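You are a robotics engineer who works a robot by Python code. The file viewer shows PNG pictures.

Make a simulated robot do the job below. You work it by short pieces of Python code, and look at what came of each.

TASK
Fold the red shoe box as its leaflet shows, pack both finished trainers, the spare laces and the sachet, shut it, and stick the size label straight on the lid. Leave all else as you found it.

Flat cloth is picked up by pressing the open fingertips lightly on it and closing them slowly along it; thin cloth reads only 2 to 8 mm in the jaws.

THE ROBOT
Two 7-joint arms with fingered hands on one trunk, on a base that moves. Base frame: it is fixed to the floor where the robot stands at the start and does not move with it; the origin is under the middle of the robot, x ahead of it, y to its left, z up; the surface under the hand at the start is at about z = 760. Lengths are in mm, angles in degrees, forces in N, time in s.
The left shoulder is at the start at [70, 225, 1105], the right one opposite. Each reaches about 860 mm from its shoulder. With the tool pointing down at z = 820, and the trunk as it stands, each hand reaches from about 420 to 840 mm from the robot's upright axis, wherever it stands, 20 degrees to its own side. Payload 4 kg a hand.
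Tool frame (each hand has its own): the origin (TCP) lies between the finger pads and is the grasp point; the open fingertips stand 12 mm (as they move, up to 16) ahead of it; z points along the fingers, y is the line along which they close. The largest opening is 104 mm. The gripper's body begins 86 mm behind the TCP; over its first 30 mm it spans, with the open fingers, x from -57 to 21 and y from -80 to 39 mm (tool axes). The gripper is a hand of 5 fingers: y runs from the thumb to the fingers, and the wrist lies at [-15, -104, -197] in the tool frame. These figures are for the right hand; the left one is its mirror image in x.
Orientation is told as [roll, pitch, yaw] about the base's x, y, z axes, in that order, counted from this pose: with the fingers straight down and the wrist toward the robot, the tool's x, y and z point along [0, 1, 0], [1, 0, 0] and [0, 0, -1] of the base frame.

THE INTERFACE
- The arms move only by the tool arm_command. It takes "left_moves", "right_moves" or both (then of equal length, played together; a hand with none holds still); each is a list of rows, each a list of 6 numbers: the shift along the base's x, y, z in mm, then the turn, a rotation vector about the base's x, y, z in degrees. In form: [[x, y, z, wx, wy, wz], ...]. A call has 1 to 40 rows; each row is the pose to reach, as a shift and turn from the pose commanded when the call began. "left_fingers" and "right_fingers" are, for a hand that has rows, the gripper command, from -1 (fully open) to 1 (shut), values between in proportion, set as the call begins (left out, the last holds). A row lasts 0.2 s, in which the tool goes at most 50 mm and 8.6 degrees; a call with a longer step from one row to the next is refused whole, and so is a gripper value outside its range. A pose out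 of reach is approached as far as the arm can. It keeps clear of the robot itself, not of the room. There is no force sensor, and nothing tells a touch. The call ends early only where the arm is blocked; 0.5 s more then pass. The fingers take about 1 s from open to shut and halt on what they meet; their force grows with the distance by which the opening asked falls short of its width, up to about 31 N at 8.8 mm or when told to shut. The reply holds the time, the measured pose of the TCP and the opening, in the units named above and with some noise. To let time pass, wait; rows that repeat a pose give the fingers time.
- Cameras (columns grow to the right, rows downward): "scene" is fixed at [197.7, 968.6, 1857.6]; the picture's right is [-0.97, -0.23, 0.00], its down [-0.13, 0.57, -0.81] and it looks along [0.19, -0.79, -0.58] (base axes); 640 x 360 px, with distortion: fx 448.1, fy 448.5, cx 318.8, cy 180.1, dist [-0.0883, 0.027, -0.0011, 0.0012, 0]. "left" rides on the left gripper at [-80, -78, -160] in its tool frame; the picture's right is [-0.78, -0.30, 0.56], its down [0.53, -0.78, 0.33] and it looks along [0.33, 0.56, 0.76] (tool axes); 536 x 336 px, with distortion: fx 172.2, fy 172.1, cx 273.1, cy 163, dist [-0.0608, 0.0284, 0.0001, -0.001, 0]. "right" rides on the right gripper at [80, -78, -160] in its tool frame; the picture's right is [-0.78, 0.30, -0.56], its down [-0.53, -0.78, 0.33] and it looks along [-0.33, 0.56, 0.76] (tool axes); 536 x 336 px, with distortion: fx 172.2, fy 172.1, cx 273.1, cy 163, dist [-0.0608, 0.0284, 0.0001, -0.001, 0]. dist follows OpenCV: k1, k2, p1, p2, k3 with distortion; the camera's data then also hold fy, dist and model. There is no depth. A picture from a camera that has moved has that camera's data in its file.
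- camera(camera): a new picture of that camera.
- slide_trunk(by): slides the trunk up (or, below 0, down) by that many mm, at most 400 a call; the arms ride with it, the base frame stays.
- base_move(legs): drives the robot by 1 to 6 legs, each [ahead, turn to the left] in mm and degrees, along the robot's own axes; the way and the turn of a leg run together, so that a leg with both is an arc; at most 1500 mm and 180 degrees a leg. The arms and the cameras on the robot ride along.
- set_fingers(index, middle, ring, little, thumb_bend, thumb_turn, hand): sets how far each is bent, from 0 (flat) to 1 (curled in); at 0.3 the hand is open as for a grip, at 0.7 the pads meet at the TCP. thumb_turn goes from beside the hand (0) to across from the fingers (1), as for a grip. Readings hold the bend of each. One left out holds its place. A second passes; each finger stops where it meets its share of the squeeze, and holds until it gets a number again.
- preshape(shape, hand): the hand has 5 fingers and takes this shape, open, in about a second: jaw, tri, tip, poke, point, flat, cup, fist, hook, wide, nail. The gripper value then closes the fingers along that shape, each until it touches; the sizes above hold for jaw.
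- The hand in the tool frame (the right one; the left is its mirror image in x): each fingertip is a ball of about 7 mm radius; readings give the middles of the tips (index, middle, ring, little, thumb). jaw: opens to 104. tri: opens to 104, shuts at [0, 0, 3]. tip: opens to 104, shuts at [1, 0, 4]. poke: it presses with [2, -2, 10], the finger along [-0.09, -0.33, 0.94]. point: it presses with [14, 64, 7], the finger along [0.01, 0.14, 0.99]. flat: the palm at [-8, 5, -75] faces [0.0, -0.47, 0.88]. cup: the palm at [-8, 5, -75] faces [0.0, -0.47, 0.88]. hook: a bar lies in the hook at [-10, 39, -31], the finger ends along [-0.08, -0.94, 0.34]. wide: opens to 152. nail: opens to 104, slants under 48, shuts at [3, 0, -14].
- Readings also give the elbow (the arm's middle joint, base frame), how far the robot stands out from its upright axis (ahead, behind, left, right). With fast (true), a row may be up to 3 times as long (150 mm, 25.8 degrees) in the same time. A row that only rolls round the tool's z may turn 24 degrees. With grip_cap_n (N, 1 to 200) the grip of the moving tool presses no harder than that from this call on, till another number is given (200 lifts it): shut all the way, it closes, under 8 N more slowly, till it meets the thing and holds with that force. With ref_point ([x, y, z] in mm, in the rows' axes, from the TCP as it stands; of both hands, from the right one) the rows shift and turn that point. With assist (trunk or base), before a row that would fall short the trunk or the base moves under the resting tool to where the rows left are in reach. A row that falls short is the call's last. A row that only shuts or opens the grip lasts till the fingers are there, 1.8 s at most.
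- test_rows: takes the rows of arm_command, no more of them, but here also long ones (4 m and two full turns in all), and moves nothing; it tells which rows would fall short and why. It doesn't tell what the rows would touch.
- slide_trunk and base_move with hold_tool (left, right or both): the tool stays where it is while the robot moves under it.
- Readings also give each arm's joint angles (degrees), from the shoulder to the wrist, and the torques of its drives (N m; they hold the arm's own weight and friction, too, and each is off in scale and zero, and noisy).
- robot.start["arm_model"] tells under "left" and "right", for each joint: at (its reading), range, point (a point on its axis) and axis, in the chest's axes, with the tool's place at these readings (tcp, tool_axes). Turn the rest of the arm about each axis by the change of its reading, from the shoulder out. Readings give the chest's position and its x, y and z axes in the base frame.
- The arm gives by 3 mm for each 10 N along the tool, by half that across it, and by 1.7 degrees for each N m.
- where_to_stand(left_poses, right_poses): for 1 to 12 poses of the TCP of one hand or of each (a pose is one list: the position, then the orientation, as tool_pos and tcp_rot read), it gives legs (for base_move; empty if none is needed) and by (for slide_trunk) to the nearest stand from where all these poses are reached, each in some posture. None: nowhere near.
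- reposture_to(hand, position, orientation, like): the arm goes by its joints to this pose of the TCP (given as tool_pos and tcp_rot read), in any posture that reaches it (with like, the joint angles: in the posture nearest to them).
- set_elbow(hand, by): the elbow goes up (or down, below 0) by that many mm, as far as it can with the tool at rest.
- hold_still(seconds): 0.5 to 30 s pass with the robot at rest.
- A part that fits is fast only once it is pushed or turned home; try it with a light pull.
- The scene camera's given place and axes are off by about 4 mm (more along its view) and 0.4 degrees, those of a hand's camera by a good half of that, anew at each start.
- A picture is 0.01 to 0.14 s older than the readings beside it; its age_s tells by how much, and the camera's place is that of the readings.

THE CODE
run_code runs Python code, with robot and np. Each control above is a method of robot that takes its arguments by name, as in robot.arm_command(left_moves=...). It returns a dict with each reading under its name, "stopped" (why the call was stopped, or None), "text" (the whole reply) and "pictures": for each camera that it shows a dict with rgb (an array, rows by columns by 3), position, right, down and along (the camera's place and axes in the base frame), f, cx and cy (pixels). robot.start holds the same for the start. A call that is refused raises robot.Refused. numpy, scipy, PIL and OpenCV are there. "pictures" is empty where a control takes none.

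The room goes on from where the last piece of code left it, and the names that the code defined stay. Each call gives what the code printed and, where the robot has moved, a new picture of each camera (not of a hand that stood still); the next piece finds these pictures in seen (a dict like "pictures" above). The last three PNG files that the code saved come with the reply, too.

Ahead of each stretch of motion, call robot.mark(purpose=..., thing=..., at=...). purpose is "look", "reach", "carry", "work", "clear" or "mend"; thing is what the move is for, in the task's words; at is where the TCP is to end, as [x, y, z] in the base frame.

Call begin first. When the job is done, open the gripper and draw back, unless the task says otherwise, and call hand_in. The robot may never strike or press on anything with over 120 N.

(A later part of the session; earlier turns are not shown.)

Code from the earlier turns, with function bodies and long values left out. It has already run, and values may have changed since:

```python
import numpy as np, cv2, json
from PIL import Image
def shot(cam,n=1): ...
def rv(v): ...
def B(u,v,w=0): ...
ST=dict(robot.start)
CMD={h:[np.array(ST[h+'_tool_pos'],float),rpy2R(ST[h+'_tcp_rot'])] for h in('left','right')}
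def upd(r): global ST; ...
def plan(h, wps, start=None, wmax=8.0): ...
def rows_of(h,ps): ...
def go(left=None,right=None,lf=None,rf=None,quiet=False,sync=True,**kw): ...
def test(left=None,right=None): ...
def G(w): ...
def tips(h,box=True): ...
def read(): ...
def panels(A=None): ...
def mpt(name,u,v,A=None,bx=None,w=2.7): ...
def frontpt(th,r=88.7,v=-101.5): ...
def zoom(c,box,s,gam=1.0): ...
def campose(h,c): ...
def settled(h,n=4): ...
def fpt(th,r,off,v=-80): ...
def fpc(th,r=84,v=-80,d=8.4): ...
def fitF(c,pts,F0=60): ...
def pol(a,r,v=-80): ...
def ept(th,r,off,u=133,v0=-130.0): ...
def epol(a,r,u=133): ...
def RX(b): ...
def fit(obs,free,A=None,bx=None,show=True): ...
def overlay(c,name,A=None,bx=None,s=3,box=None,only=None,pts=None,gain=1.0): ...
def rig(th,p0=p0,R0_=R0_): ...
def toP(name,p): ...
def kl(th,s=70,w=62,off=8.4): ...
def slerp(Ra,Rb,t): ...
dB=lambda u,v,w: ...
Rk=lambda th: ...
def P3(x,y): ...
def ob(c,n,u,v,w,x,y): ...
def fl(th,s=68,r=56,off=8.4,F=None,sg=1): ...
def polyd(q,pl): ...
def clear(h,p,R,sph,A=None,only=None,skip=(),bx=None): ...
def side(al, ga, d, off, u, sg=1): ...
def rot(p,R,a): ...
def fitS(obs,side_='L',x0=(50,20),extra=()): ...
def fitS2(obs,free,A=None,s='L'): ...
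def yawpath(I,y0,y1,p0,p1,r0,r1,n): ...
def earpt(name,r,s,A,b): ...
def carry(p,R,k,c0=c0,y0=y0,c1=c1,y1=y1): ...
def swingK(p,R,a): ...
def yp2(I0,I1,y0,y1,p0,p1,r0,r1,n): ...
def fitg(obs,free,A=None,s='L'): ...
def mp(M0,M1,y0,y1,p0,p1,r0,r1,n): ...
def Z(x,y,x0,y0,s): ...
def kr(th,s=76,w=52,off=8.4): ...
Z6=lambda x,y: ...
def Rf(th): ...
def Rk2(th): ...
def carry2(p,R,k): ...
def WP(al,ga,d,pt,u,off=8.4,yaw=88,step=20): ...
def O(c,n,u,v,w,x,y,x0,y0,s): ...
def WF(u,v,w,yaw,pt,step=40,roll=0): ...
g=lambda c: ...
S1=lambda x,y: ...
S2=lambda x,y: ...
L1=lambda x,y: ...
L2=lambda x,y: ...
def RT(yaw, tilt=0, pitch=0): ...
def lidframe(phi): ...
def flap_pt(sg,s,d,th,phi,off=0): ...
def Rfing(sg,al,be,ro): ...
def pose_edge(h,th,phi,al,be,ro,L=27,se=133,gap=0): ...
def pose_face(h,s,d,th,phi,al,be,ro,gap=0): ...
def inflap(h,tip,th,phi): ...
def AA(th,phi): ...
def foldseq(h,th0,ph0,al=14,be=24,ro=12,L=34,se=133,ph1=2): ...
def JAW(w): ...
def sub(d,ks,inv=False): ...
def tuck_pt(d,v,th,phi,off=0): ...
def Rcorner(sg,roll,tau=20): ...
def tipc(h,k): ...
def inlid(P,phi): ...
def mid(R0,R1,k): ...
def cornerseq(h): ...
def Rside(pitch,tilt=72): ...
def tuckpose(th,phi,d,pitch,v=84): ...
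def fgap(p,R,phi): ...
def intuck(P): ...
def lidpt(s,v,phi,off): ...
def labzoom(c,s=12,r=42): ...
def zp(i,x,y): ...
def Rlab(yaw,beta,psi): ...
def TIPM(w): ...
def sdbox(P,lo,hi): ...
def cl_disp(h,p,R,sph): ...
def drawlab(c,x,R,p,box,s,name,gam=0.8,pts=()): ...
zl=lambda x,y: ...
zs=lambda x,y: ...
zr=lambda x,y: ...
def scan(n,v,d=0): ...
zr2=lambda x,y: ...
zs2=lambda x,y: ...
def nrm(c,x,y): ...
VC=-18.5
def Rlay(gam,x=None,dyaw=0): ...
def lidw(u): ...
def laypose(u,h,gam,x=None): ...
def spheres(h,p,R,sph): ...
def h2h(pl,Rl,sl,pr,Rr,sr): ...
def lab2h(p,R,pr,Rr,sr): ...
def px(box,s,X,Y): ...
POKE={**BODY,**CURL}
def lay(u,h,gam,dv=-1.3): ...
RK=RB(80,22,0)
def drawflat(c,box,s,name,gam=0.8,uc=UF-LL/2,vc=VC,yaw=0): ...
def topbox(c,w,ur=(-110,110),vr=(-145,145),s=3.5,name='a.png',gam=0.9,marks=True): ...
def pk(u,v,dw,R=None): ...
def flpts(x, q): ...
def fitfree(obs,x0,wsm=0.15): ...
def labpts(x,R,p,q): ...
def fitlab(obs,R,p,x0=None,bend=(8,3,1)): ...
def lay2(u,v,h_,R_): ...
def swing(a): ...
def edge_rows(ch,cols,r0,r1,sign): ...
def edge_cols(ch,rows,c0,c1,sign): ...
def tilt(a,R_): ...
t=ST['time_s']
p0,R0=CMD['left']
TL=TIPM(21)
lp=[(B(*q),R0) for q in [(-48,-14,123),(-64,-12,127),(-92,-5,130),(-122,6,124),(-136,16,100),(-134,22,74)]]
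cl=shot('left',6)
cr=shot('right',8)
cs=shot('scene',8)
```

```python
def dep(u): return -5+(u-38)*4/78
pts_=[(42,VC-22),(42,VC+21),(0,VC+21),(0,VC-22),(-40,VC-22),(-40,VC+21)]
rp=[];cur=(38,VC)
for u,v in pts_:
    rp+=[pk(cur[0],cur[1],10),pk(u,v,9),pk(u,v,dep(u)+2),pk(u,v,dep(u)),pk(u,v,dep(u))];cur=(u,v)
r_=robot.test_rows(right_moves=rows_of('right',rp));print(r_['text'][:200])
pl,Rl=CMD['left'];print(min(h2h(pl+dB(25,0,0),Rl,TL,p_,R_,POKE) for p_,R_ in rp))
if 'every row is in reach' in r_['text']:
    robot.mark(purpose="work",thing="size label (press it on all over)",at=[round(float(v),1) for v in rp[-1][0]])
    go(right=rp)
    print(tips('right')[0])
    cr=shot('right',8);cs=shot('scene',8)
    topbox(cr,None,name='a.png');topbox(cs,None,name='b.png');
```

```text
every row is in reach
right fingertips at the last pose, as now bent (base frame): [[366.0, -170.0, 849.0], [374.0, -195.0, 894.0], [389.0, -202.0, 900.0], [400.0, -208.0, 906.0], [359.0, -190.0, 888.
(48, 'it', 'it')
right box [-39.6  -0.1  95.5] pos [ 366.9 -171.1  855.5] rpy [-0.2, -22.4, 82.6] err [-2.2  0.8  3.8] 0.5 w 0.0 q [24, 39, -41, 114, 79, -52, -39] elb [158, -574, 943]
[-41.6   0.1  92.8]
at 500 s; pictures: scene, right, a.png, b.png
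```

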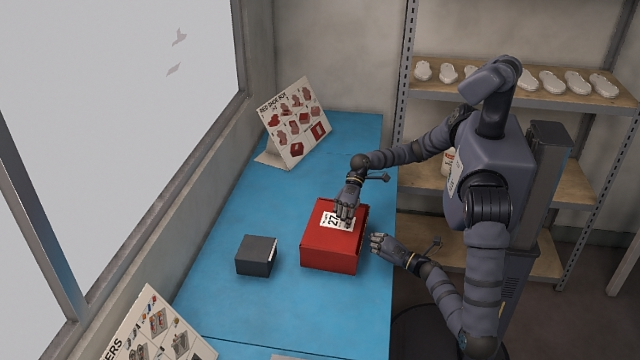

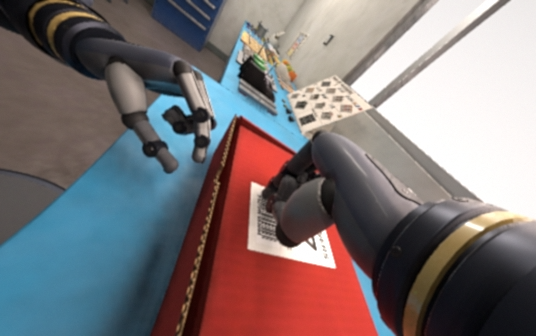

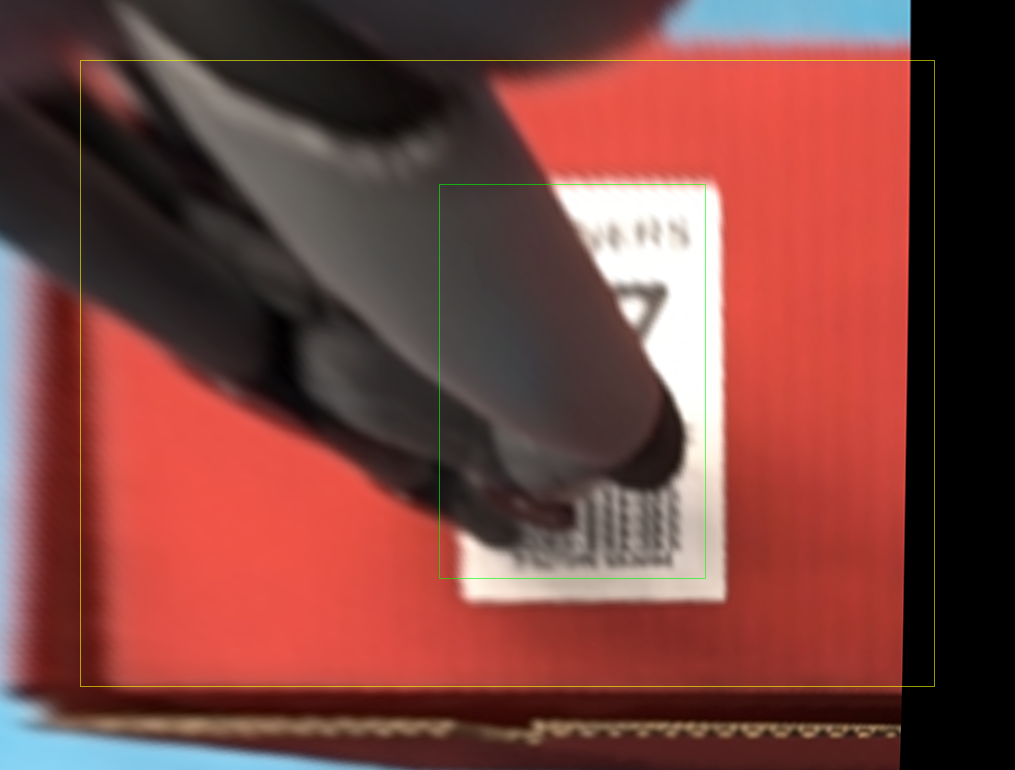

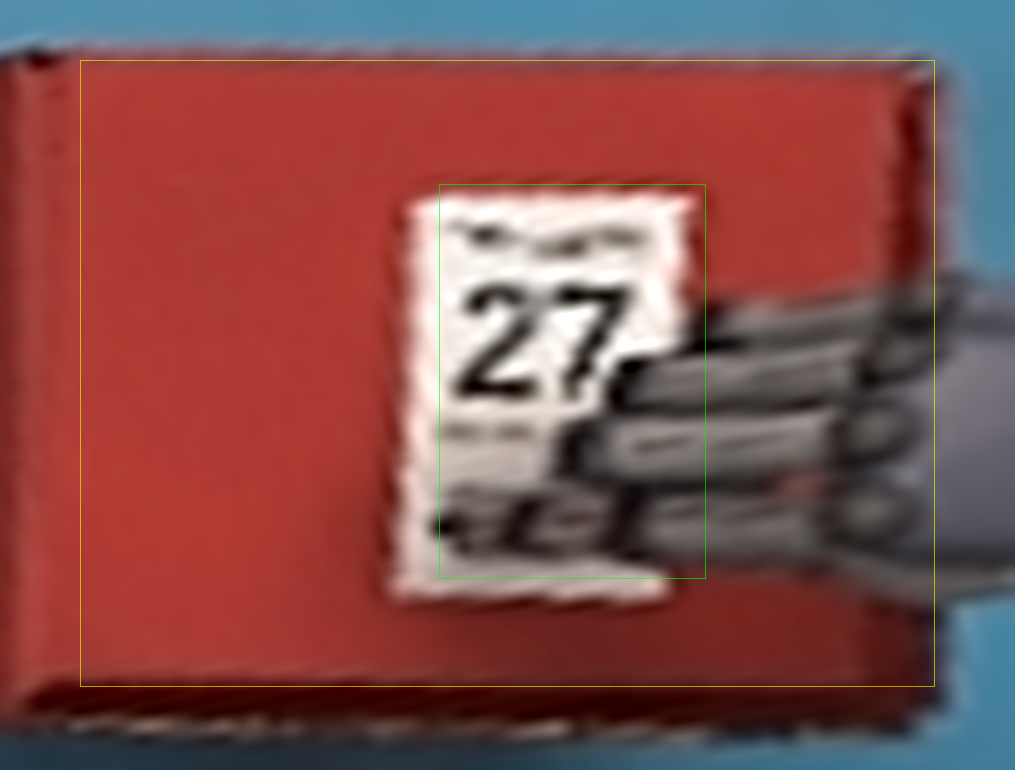

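```python
p0,R0=CMD['left']
lp=[(p0+dB(d,0,1),R0) for d in (12,18,22,24)]
robot.mark(purpose="work",thing="shoe box (front wall upright against the tuck)",at=[round(float(v),1) for v in lp[-1][0]])
go(left=lp)
print(tips('left')[[0,4]],tips('right')[0],ST['left_joint torques'])
cr=shot('right',8);cs=shot('scene',8)
topbox(cr,None,name='a.png');topbox(cs,None,name='b.png');
```

```text
left box [-111.4   23.    74.1] pos [ 294.7 -149.2  834.1] rpy [-48.3, -49.2, 15.9] err [-1.4  1.  -0.9] 0.2 w 15.0 q [-2, 35, -68, 115, 84, 48, -43] elb [-29, 235, 899]
[[-102.3   22.5   82.1]
 [-119.5   18.2   60.9]] [-41.    2.2  92.7] [4.54, 1.8, 3.68, 5.59, -0.43, 0.88, -0.1]
at 502 s; pictures: scene, left, a.png, b.png
```

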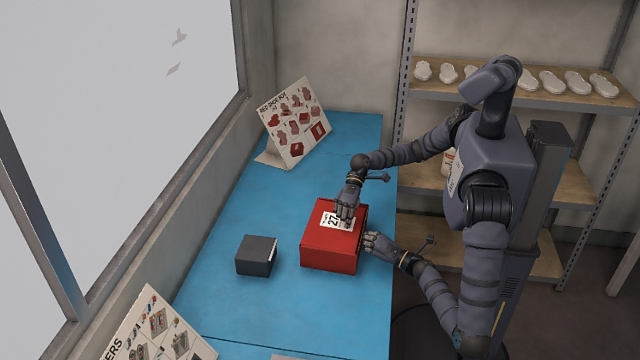

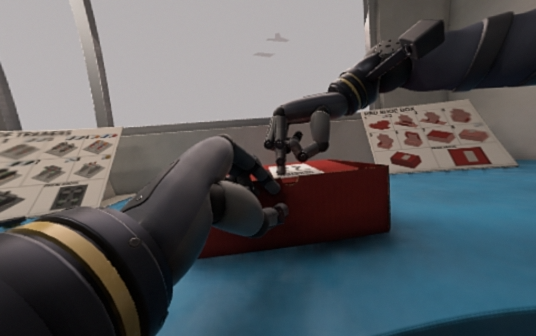

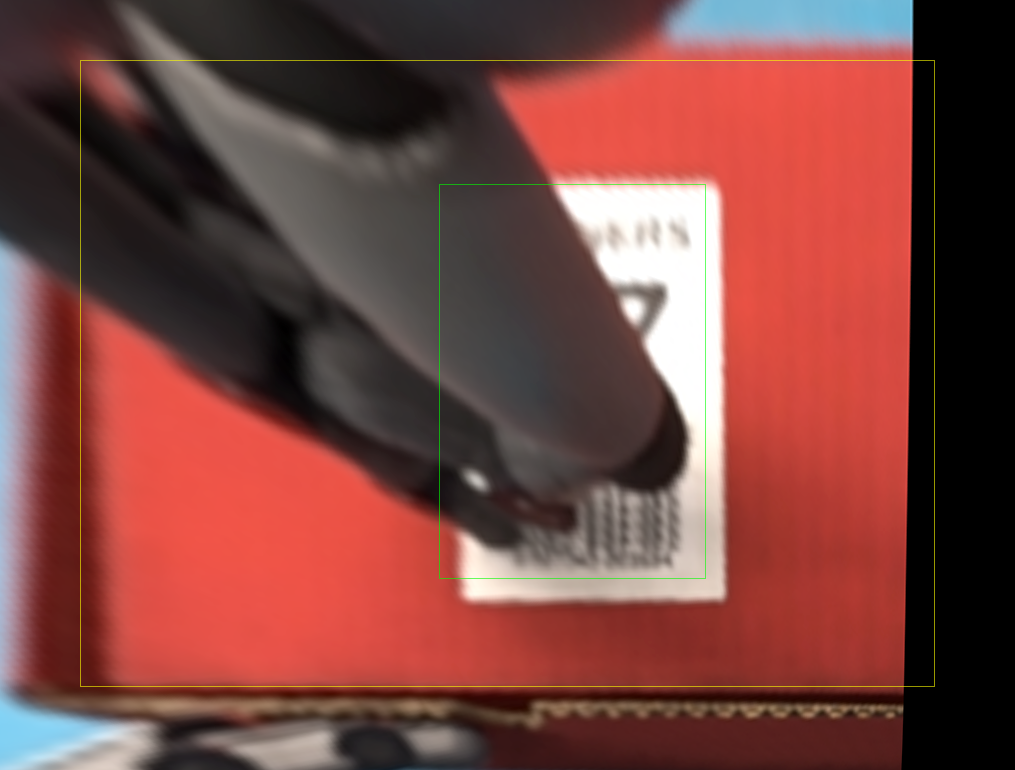

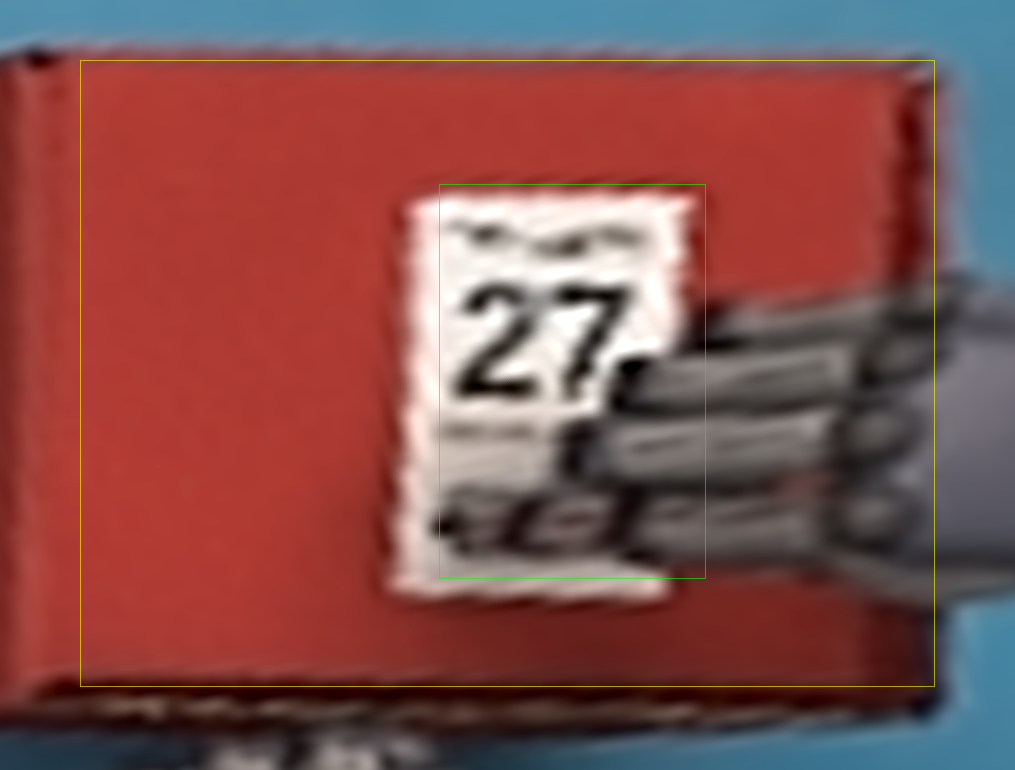

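```python
p0,R0=CMD['left']
lp=[(p0+dB(*d),R0) for d in [(-9,0,0),(-20,6,6),(-26,28,30),(-24,58,58)]]
rp=[pk(-40,VC+21,-9),pk(-40,VC+21,-2),pk(-40,VC+17,18),pk(-34,VC-8,50)]
robot.mark(purpose="clear",thing="shoe box",at=[round(float(v),1) for v in lp[-1][0]])
go(left=lp,right=rp)
cl=shot('left',6);cr=shot('right',8);cs=shot('scene',8)
topbox(cr,None,name='a.png');topbox(cs,None,name='b.png');Image.fromarray(zoom(cl,(200,120,536,336),3,0.7)).save('c.png')
```

```text
left box [-132.1   82.4  130.8] pos [273.  -90.2 890.8] rpy [-48.2, -49.1, 15.9] err [ 1.9  2.4 -2.2] 0.3 w 15.8 q [-7, 49, -65, 130, 88, 48, -45] elb [-44, 298, 949]
right box [-31.9 -32.  151.1] pos [ 375.1 -202.9  911.1] rpy [-0.1, -22.1, 82.6] err [-0.5 -2.1  0.3] 0.2 w 0.0 q [28, 44, -36, 118, 86, -57, -36] elb [168, -597, 968]
at 503 s; pictures: scene, right, left, a.png, b.png, c.png
```

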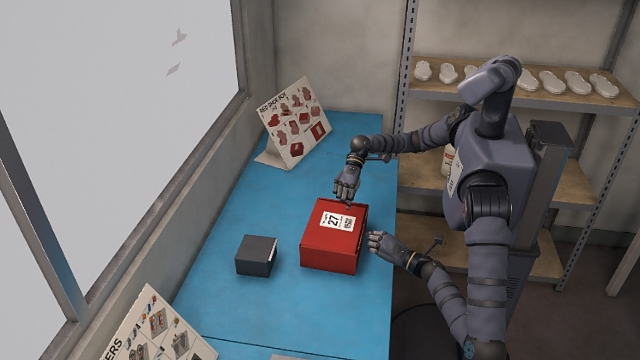

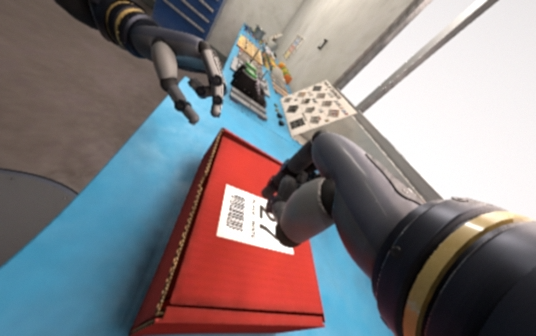

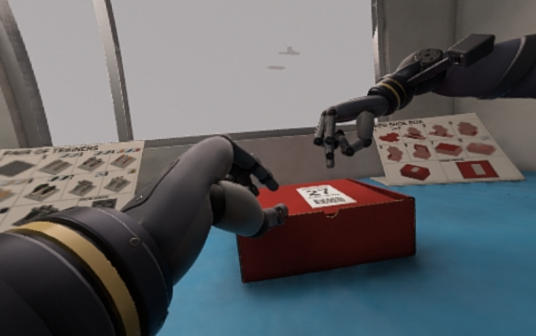

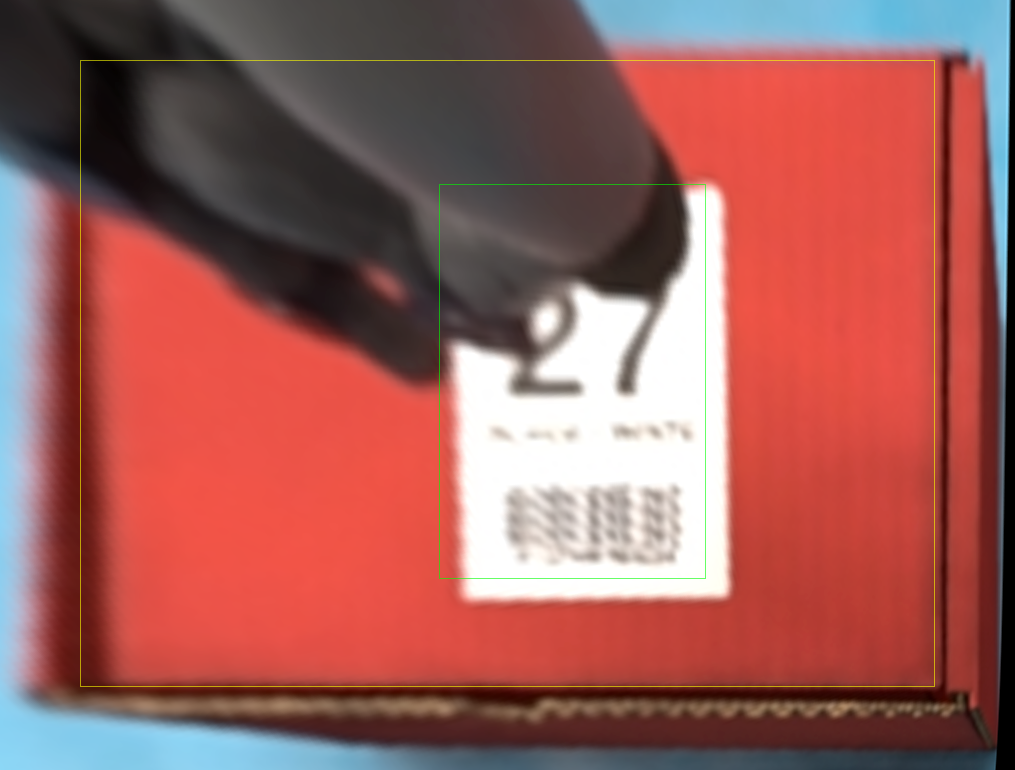

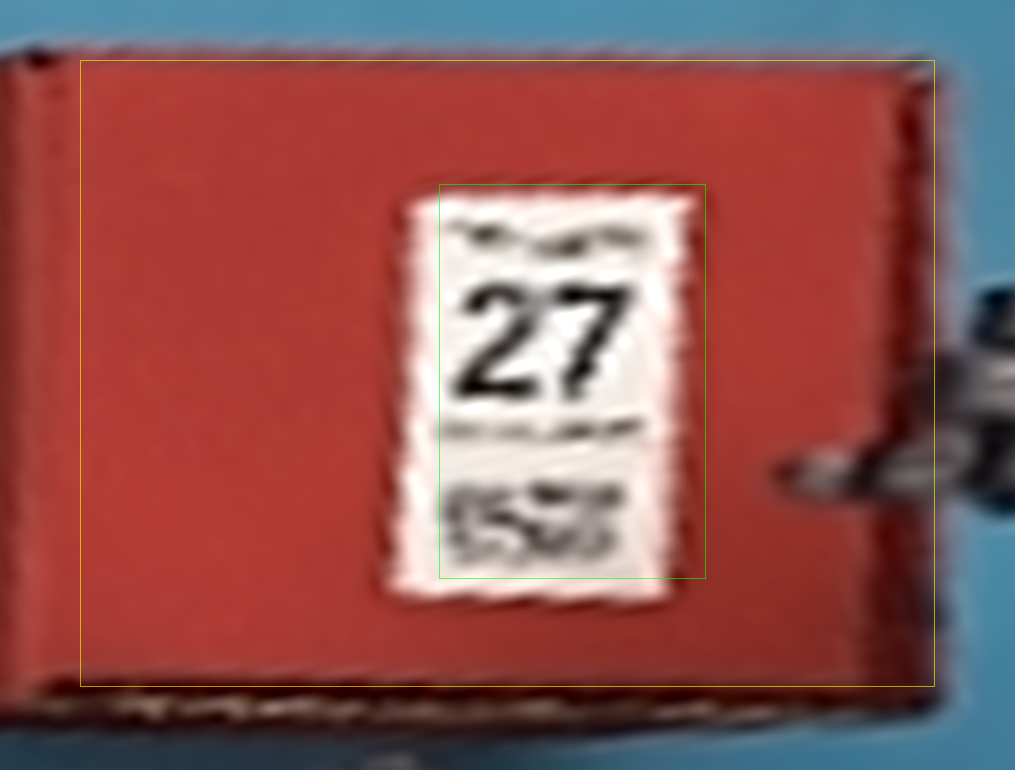

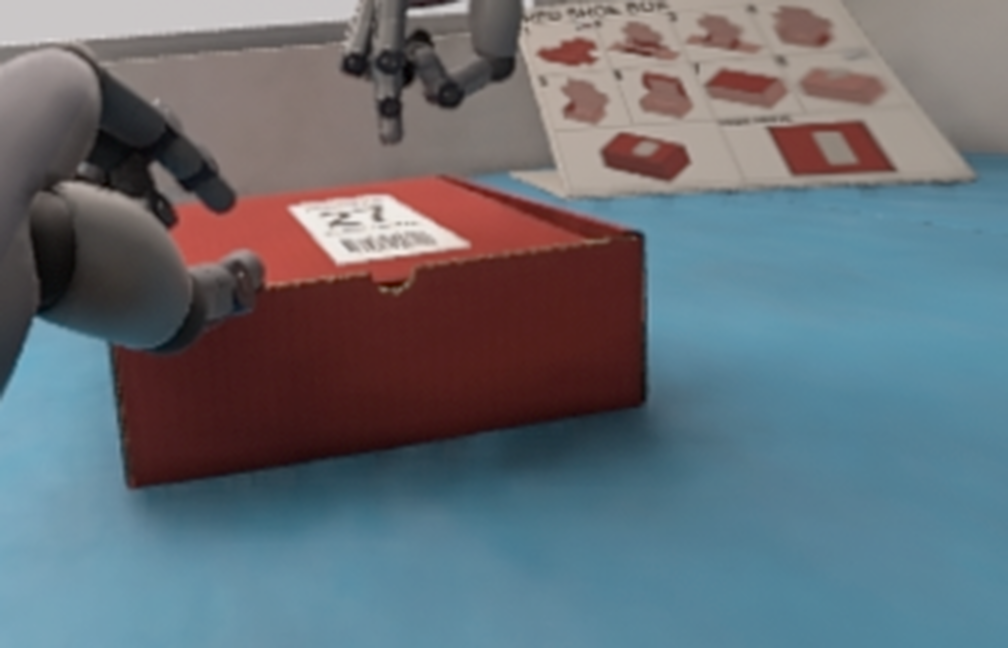

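```python
p0,R0=CMD['left'];q0,Rq=CMD['right']
Rl=rv([0,14,0])@R0
pe=np.array([340,40,965.]);qe=B(10,-190,225)
lp=plan('left',[(p0+np.array([8,35,35]),None,50),(pe,Rl,42)]);rp=plan('right',[(qe,RK,45)])
r_=test(left=lp,right=rp)
if 'every row is in reach' in r_['text']:
    robot.mark(purpose="clear",thing="shoe box",at=[round(float(v),1) for v in pe])
    go(left=lp,right=rp,lf=-1,rf=-1)
    print(ST['left_fingertips'],ST['right_fingertips'])
```

```text
every row is in reach
left fingertips at the last pose, as now bent (base frame): [[355.0, 40.0, 972.0], [313.0, 74.0, 986.0], [310.0, 91.0, 978.0], [308.0, 104.0, 975.0], [330.0, 36.0, 953.0]]
right fingertips at the last pose, as now bent (base frame): [[415.0, -358.0, 983.0], [424.0, -383.0, 1027.0], [439.0, -391.0, 1033.0], [451.0, -397.0, 1039.0], [410.0, -378.0, 1022.0]]
left box [-64.2 211.6 203.9] pos [338.7  40.2 963.9] rpy [-44.1, -35.6, 12.8] err [-1.3  0.2 -1.1] 0.4 w 98.6 q [4, 82, -48, 142, 125, 38, -33] elb [-14, 390, 1123]
right box [   7.6 -189.9  225.1] pos [ 417.2 -360.1  985.1] rpy [-0.1, -22.2, 82.6] err [-2.4  0.1  0.1] 0.3 w 0.0 q [28, 59, -18, 106, 114, -72, -54] elb [142, -662, 1035]
[[-0.4, 58.1, 2.3], [8.5, -2.7, -48.3], [24.9, -7.0, -55.4], [36.3, -8.6, -62.4], [-0.3, -59.1, 2.1]] [[3.9, 1.6, 2.6], [-8.2, -4.2, -47.3], [-25.0, -7.1, -55.0], [-37.5, -8.8, -62.0], [5.1, -2.6, -42.0]]
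at 505 s; pictures: scene, right, left
```

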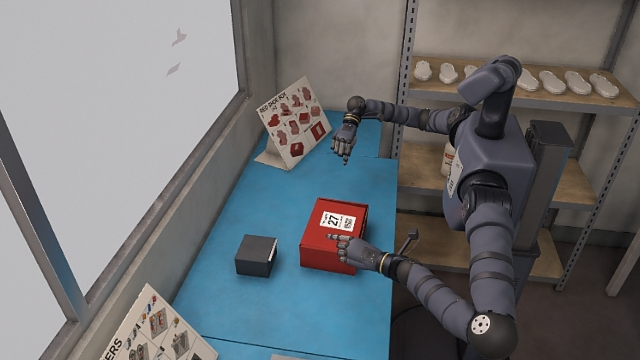

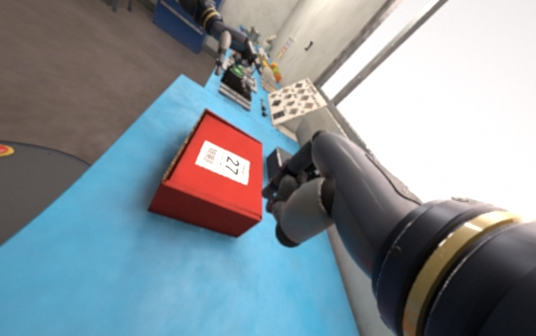

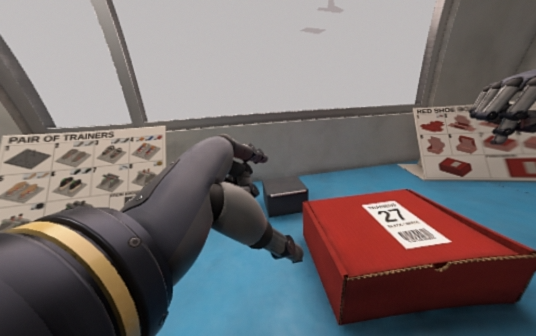

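```python
robot.mark(purpose="clear",thing="shoe box",at=[round(float(v),1) for v in qe])
upd(robot.preshape(shape='jaw',hand='right'));print(ST['right_gripper_width'],ST['time_s'])
cl=shot('left',12);cr=shot('right',12);cs=shot('scene',12)
lidw_old=lidw
def lidw(u): return 93.8+(u-93)*9.5/179
a=topbox(cr,None,name='a.png',gam=1.0,marks=False,s=2.5);b=topbox(cl,None,name='a.png',gam=1.0,marks=False,s=2.5)
Image.fromarray(np.hstack([a,b])).save('a.png')
s0=robot.start['pictures']['scene']['rgb']
Image.fromarray(np.vstack([cv2.resize(s0[40:360,90:640],None,fx=2,fy=2,interpolation=cv2.INTER_CUBIC),cv2.resize(cs['rgb'][40:360,90:640],None,fx=2,fy=2,interpolation=cv2.INTER_CUBIC)])).save('b.png')
Image.fromarray(zoom(cl,(250,100,536,336),4,0.75)).save('c.png')
```

```text
95.4 505.6
at 515 s; pictures: scene, right, a.png, b.png, c.png
```

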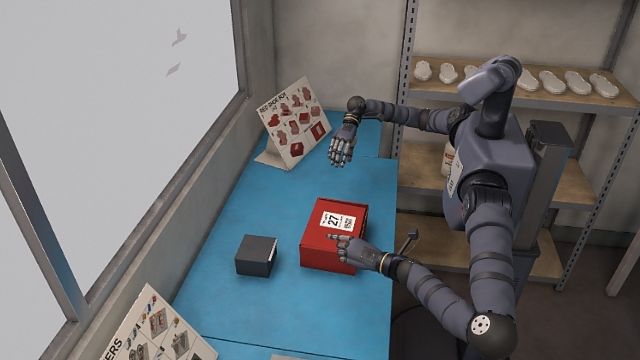

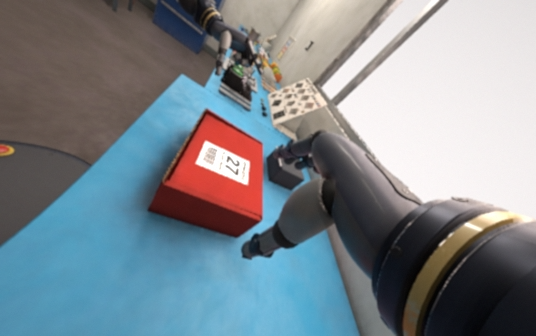

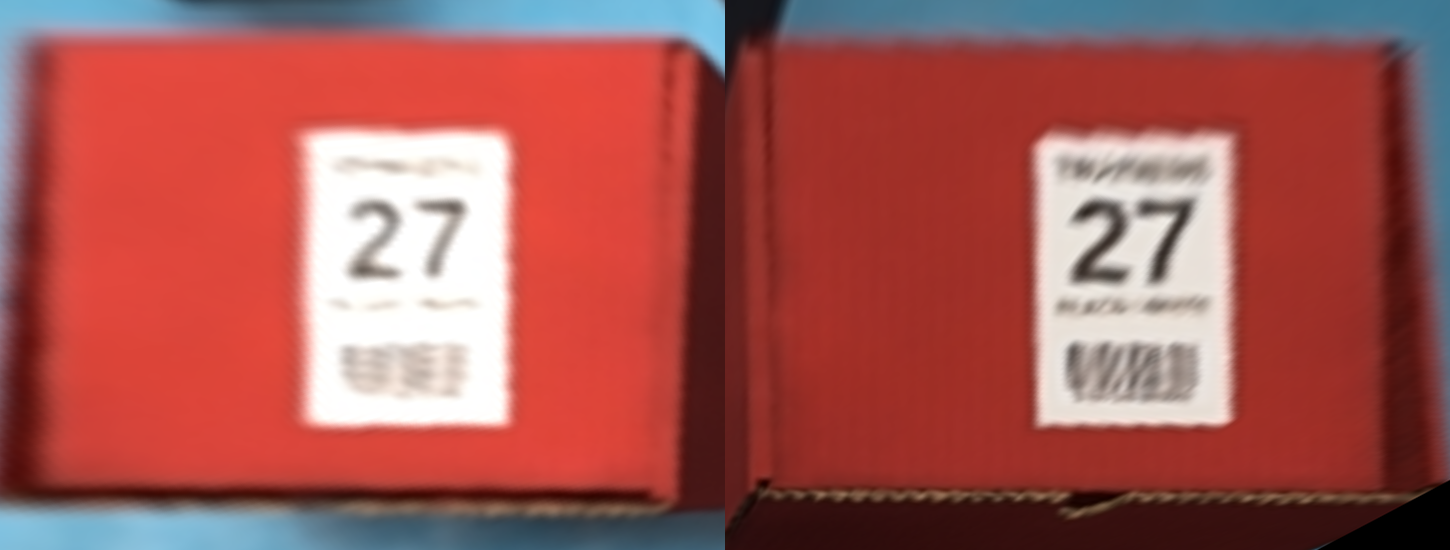

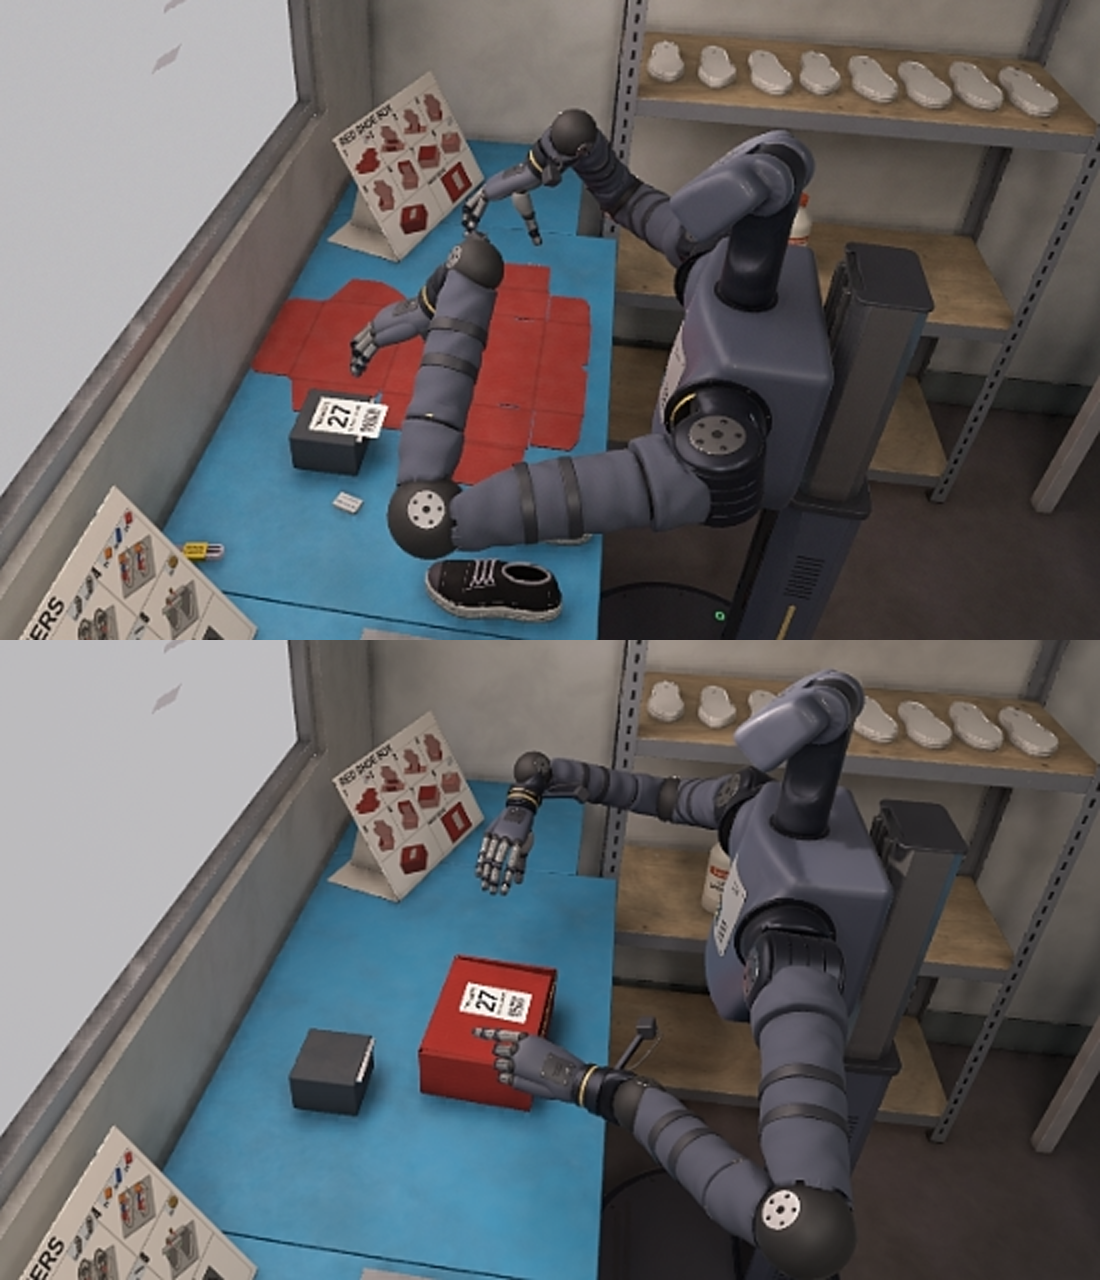

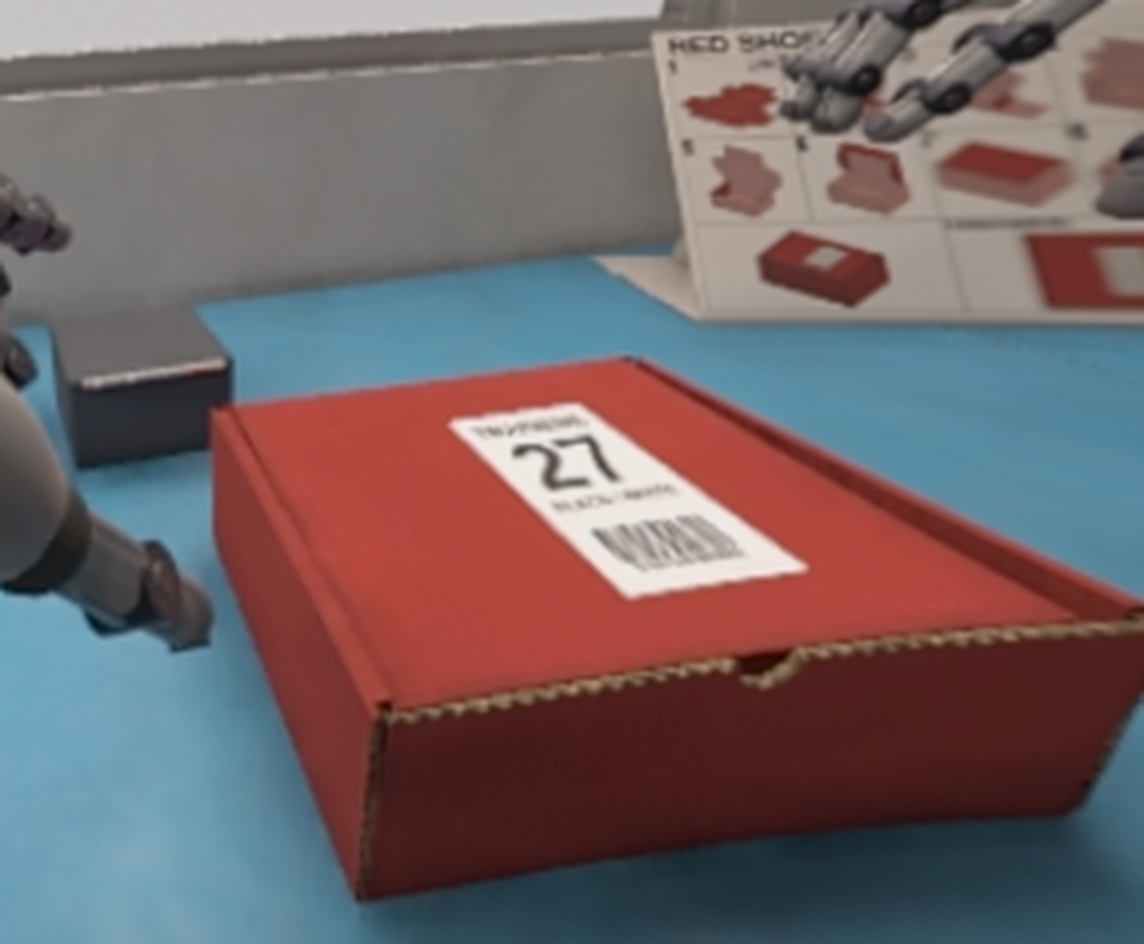

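Request:
hand_in()

```text
Handed in.
```

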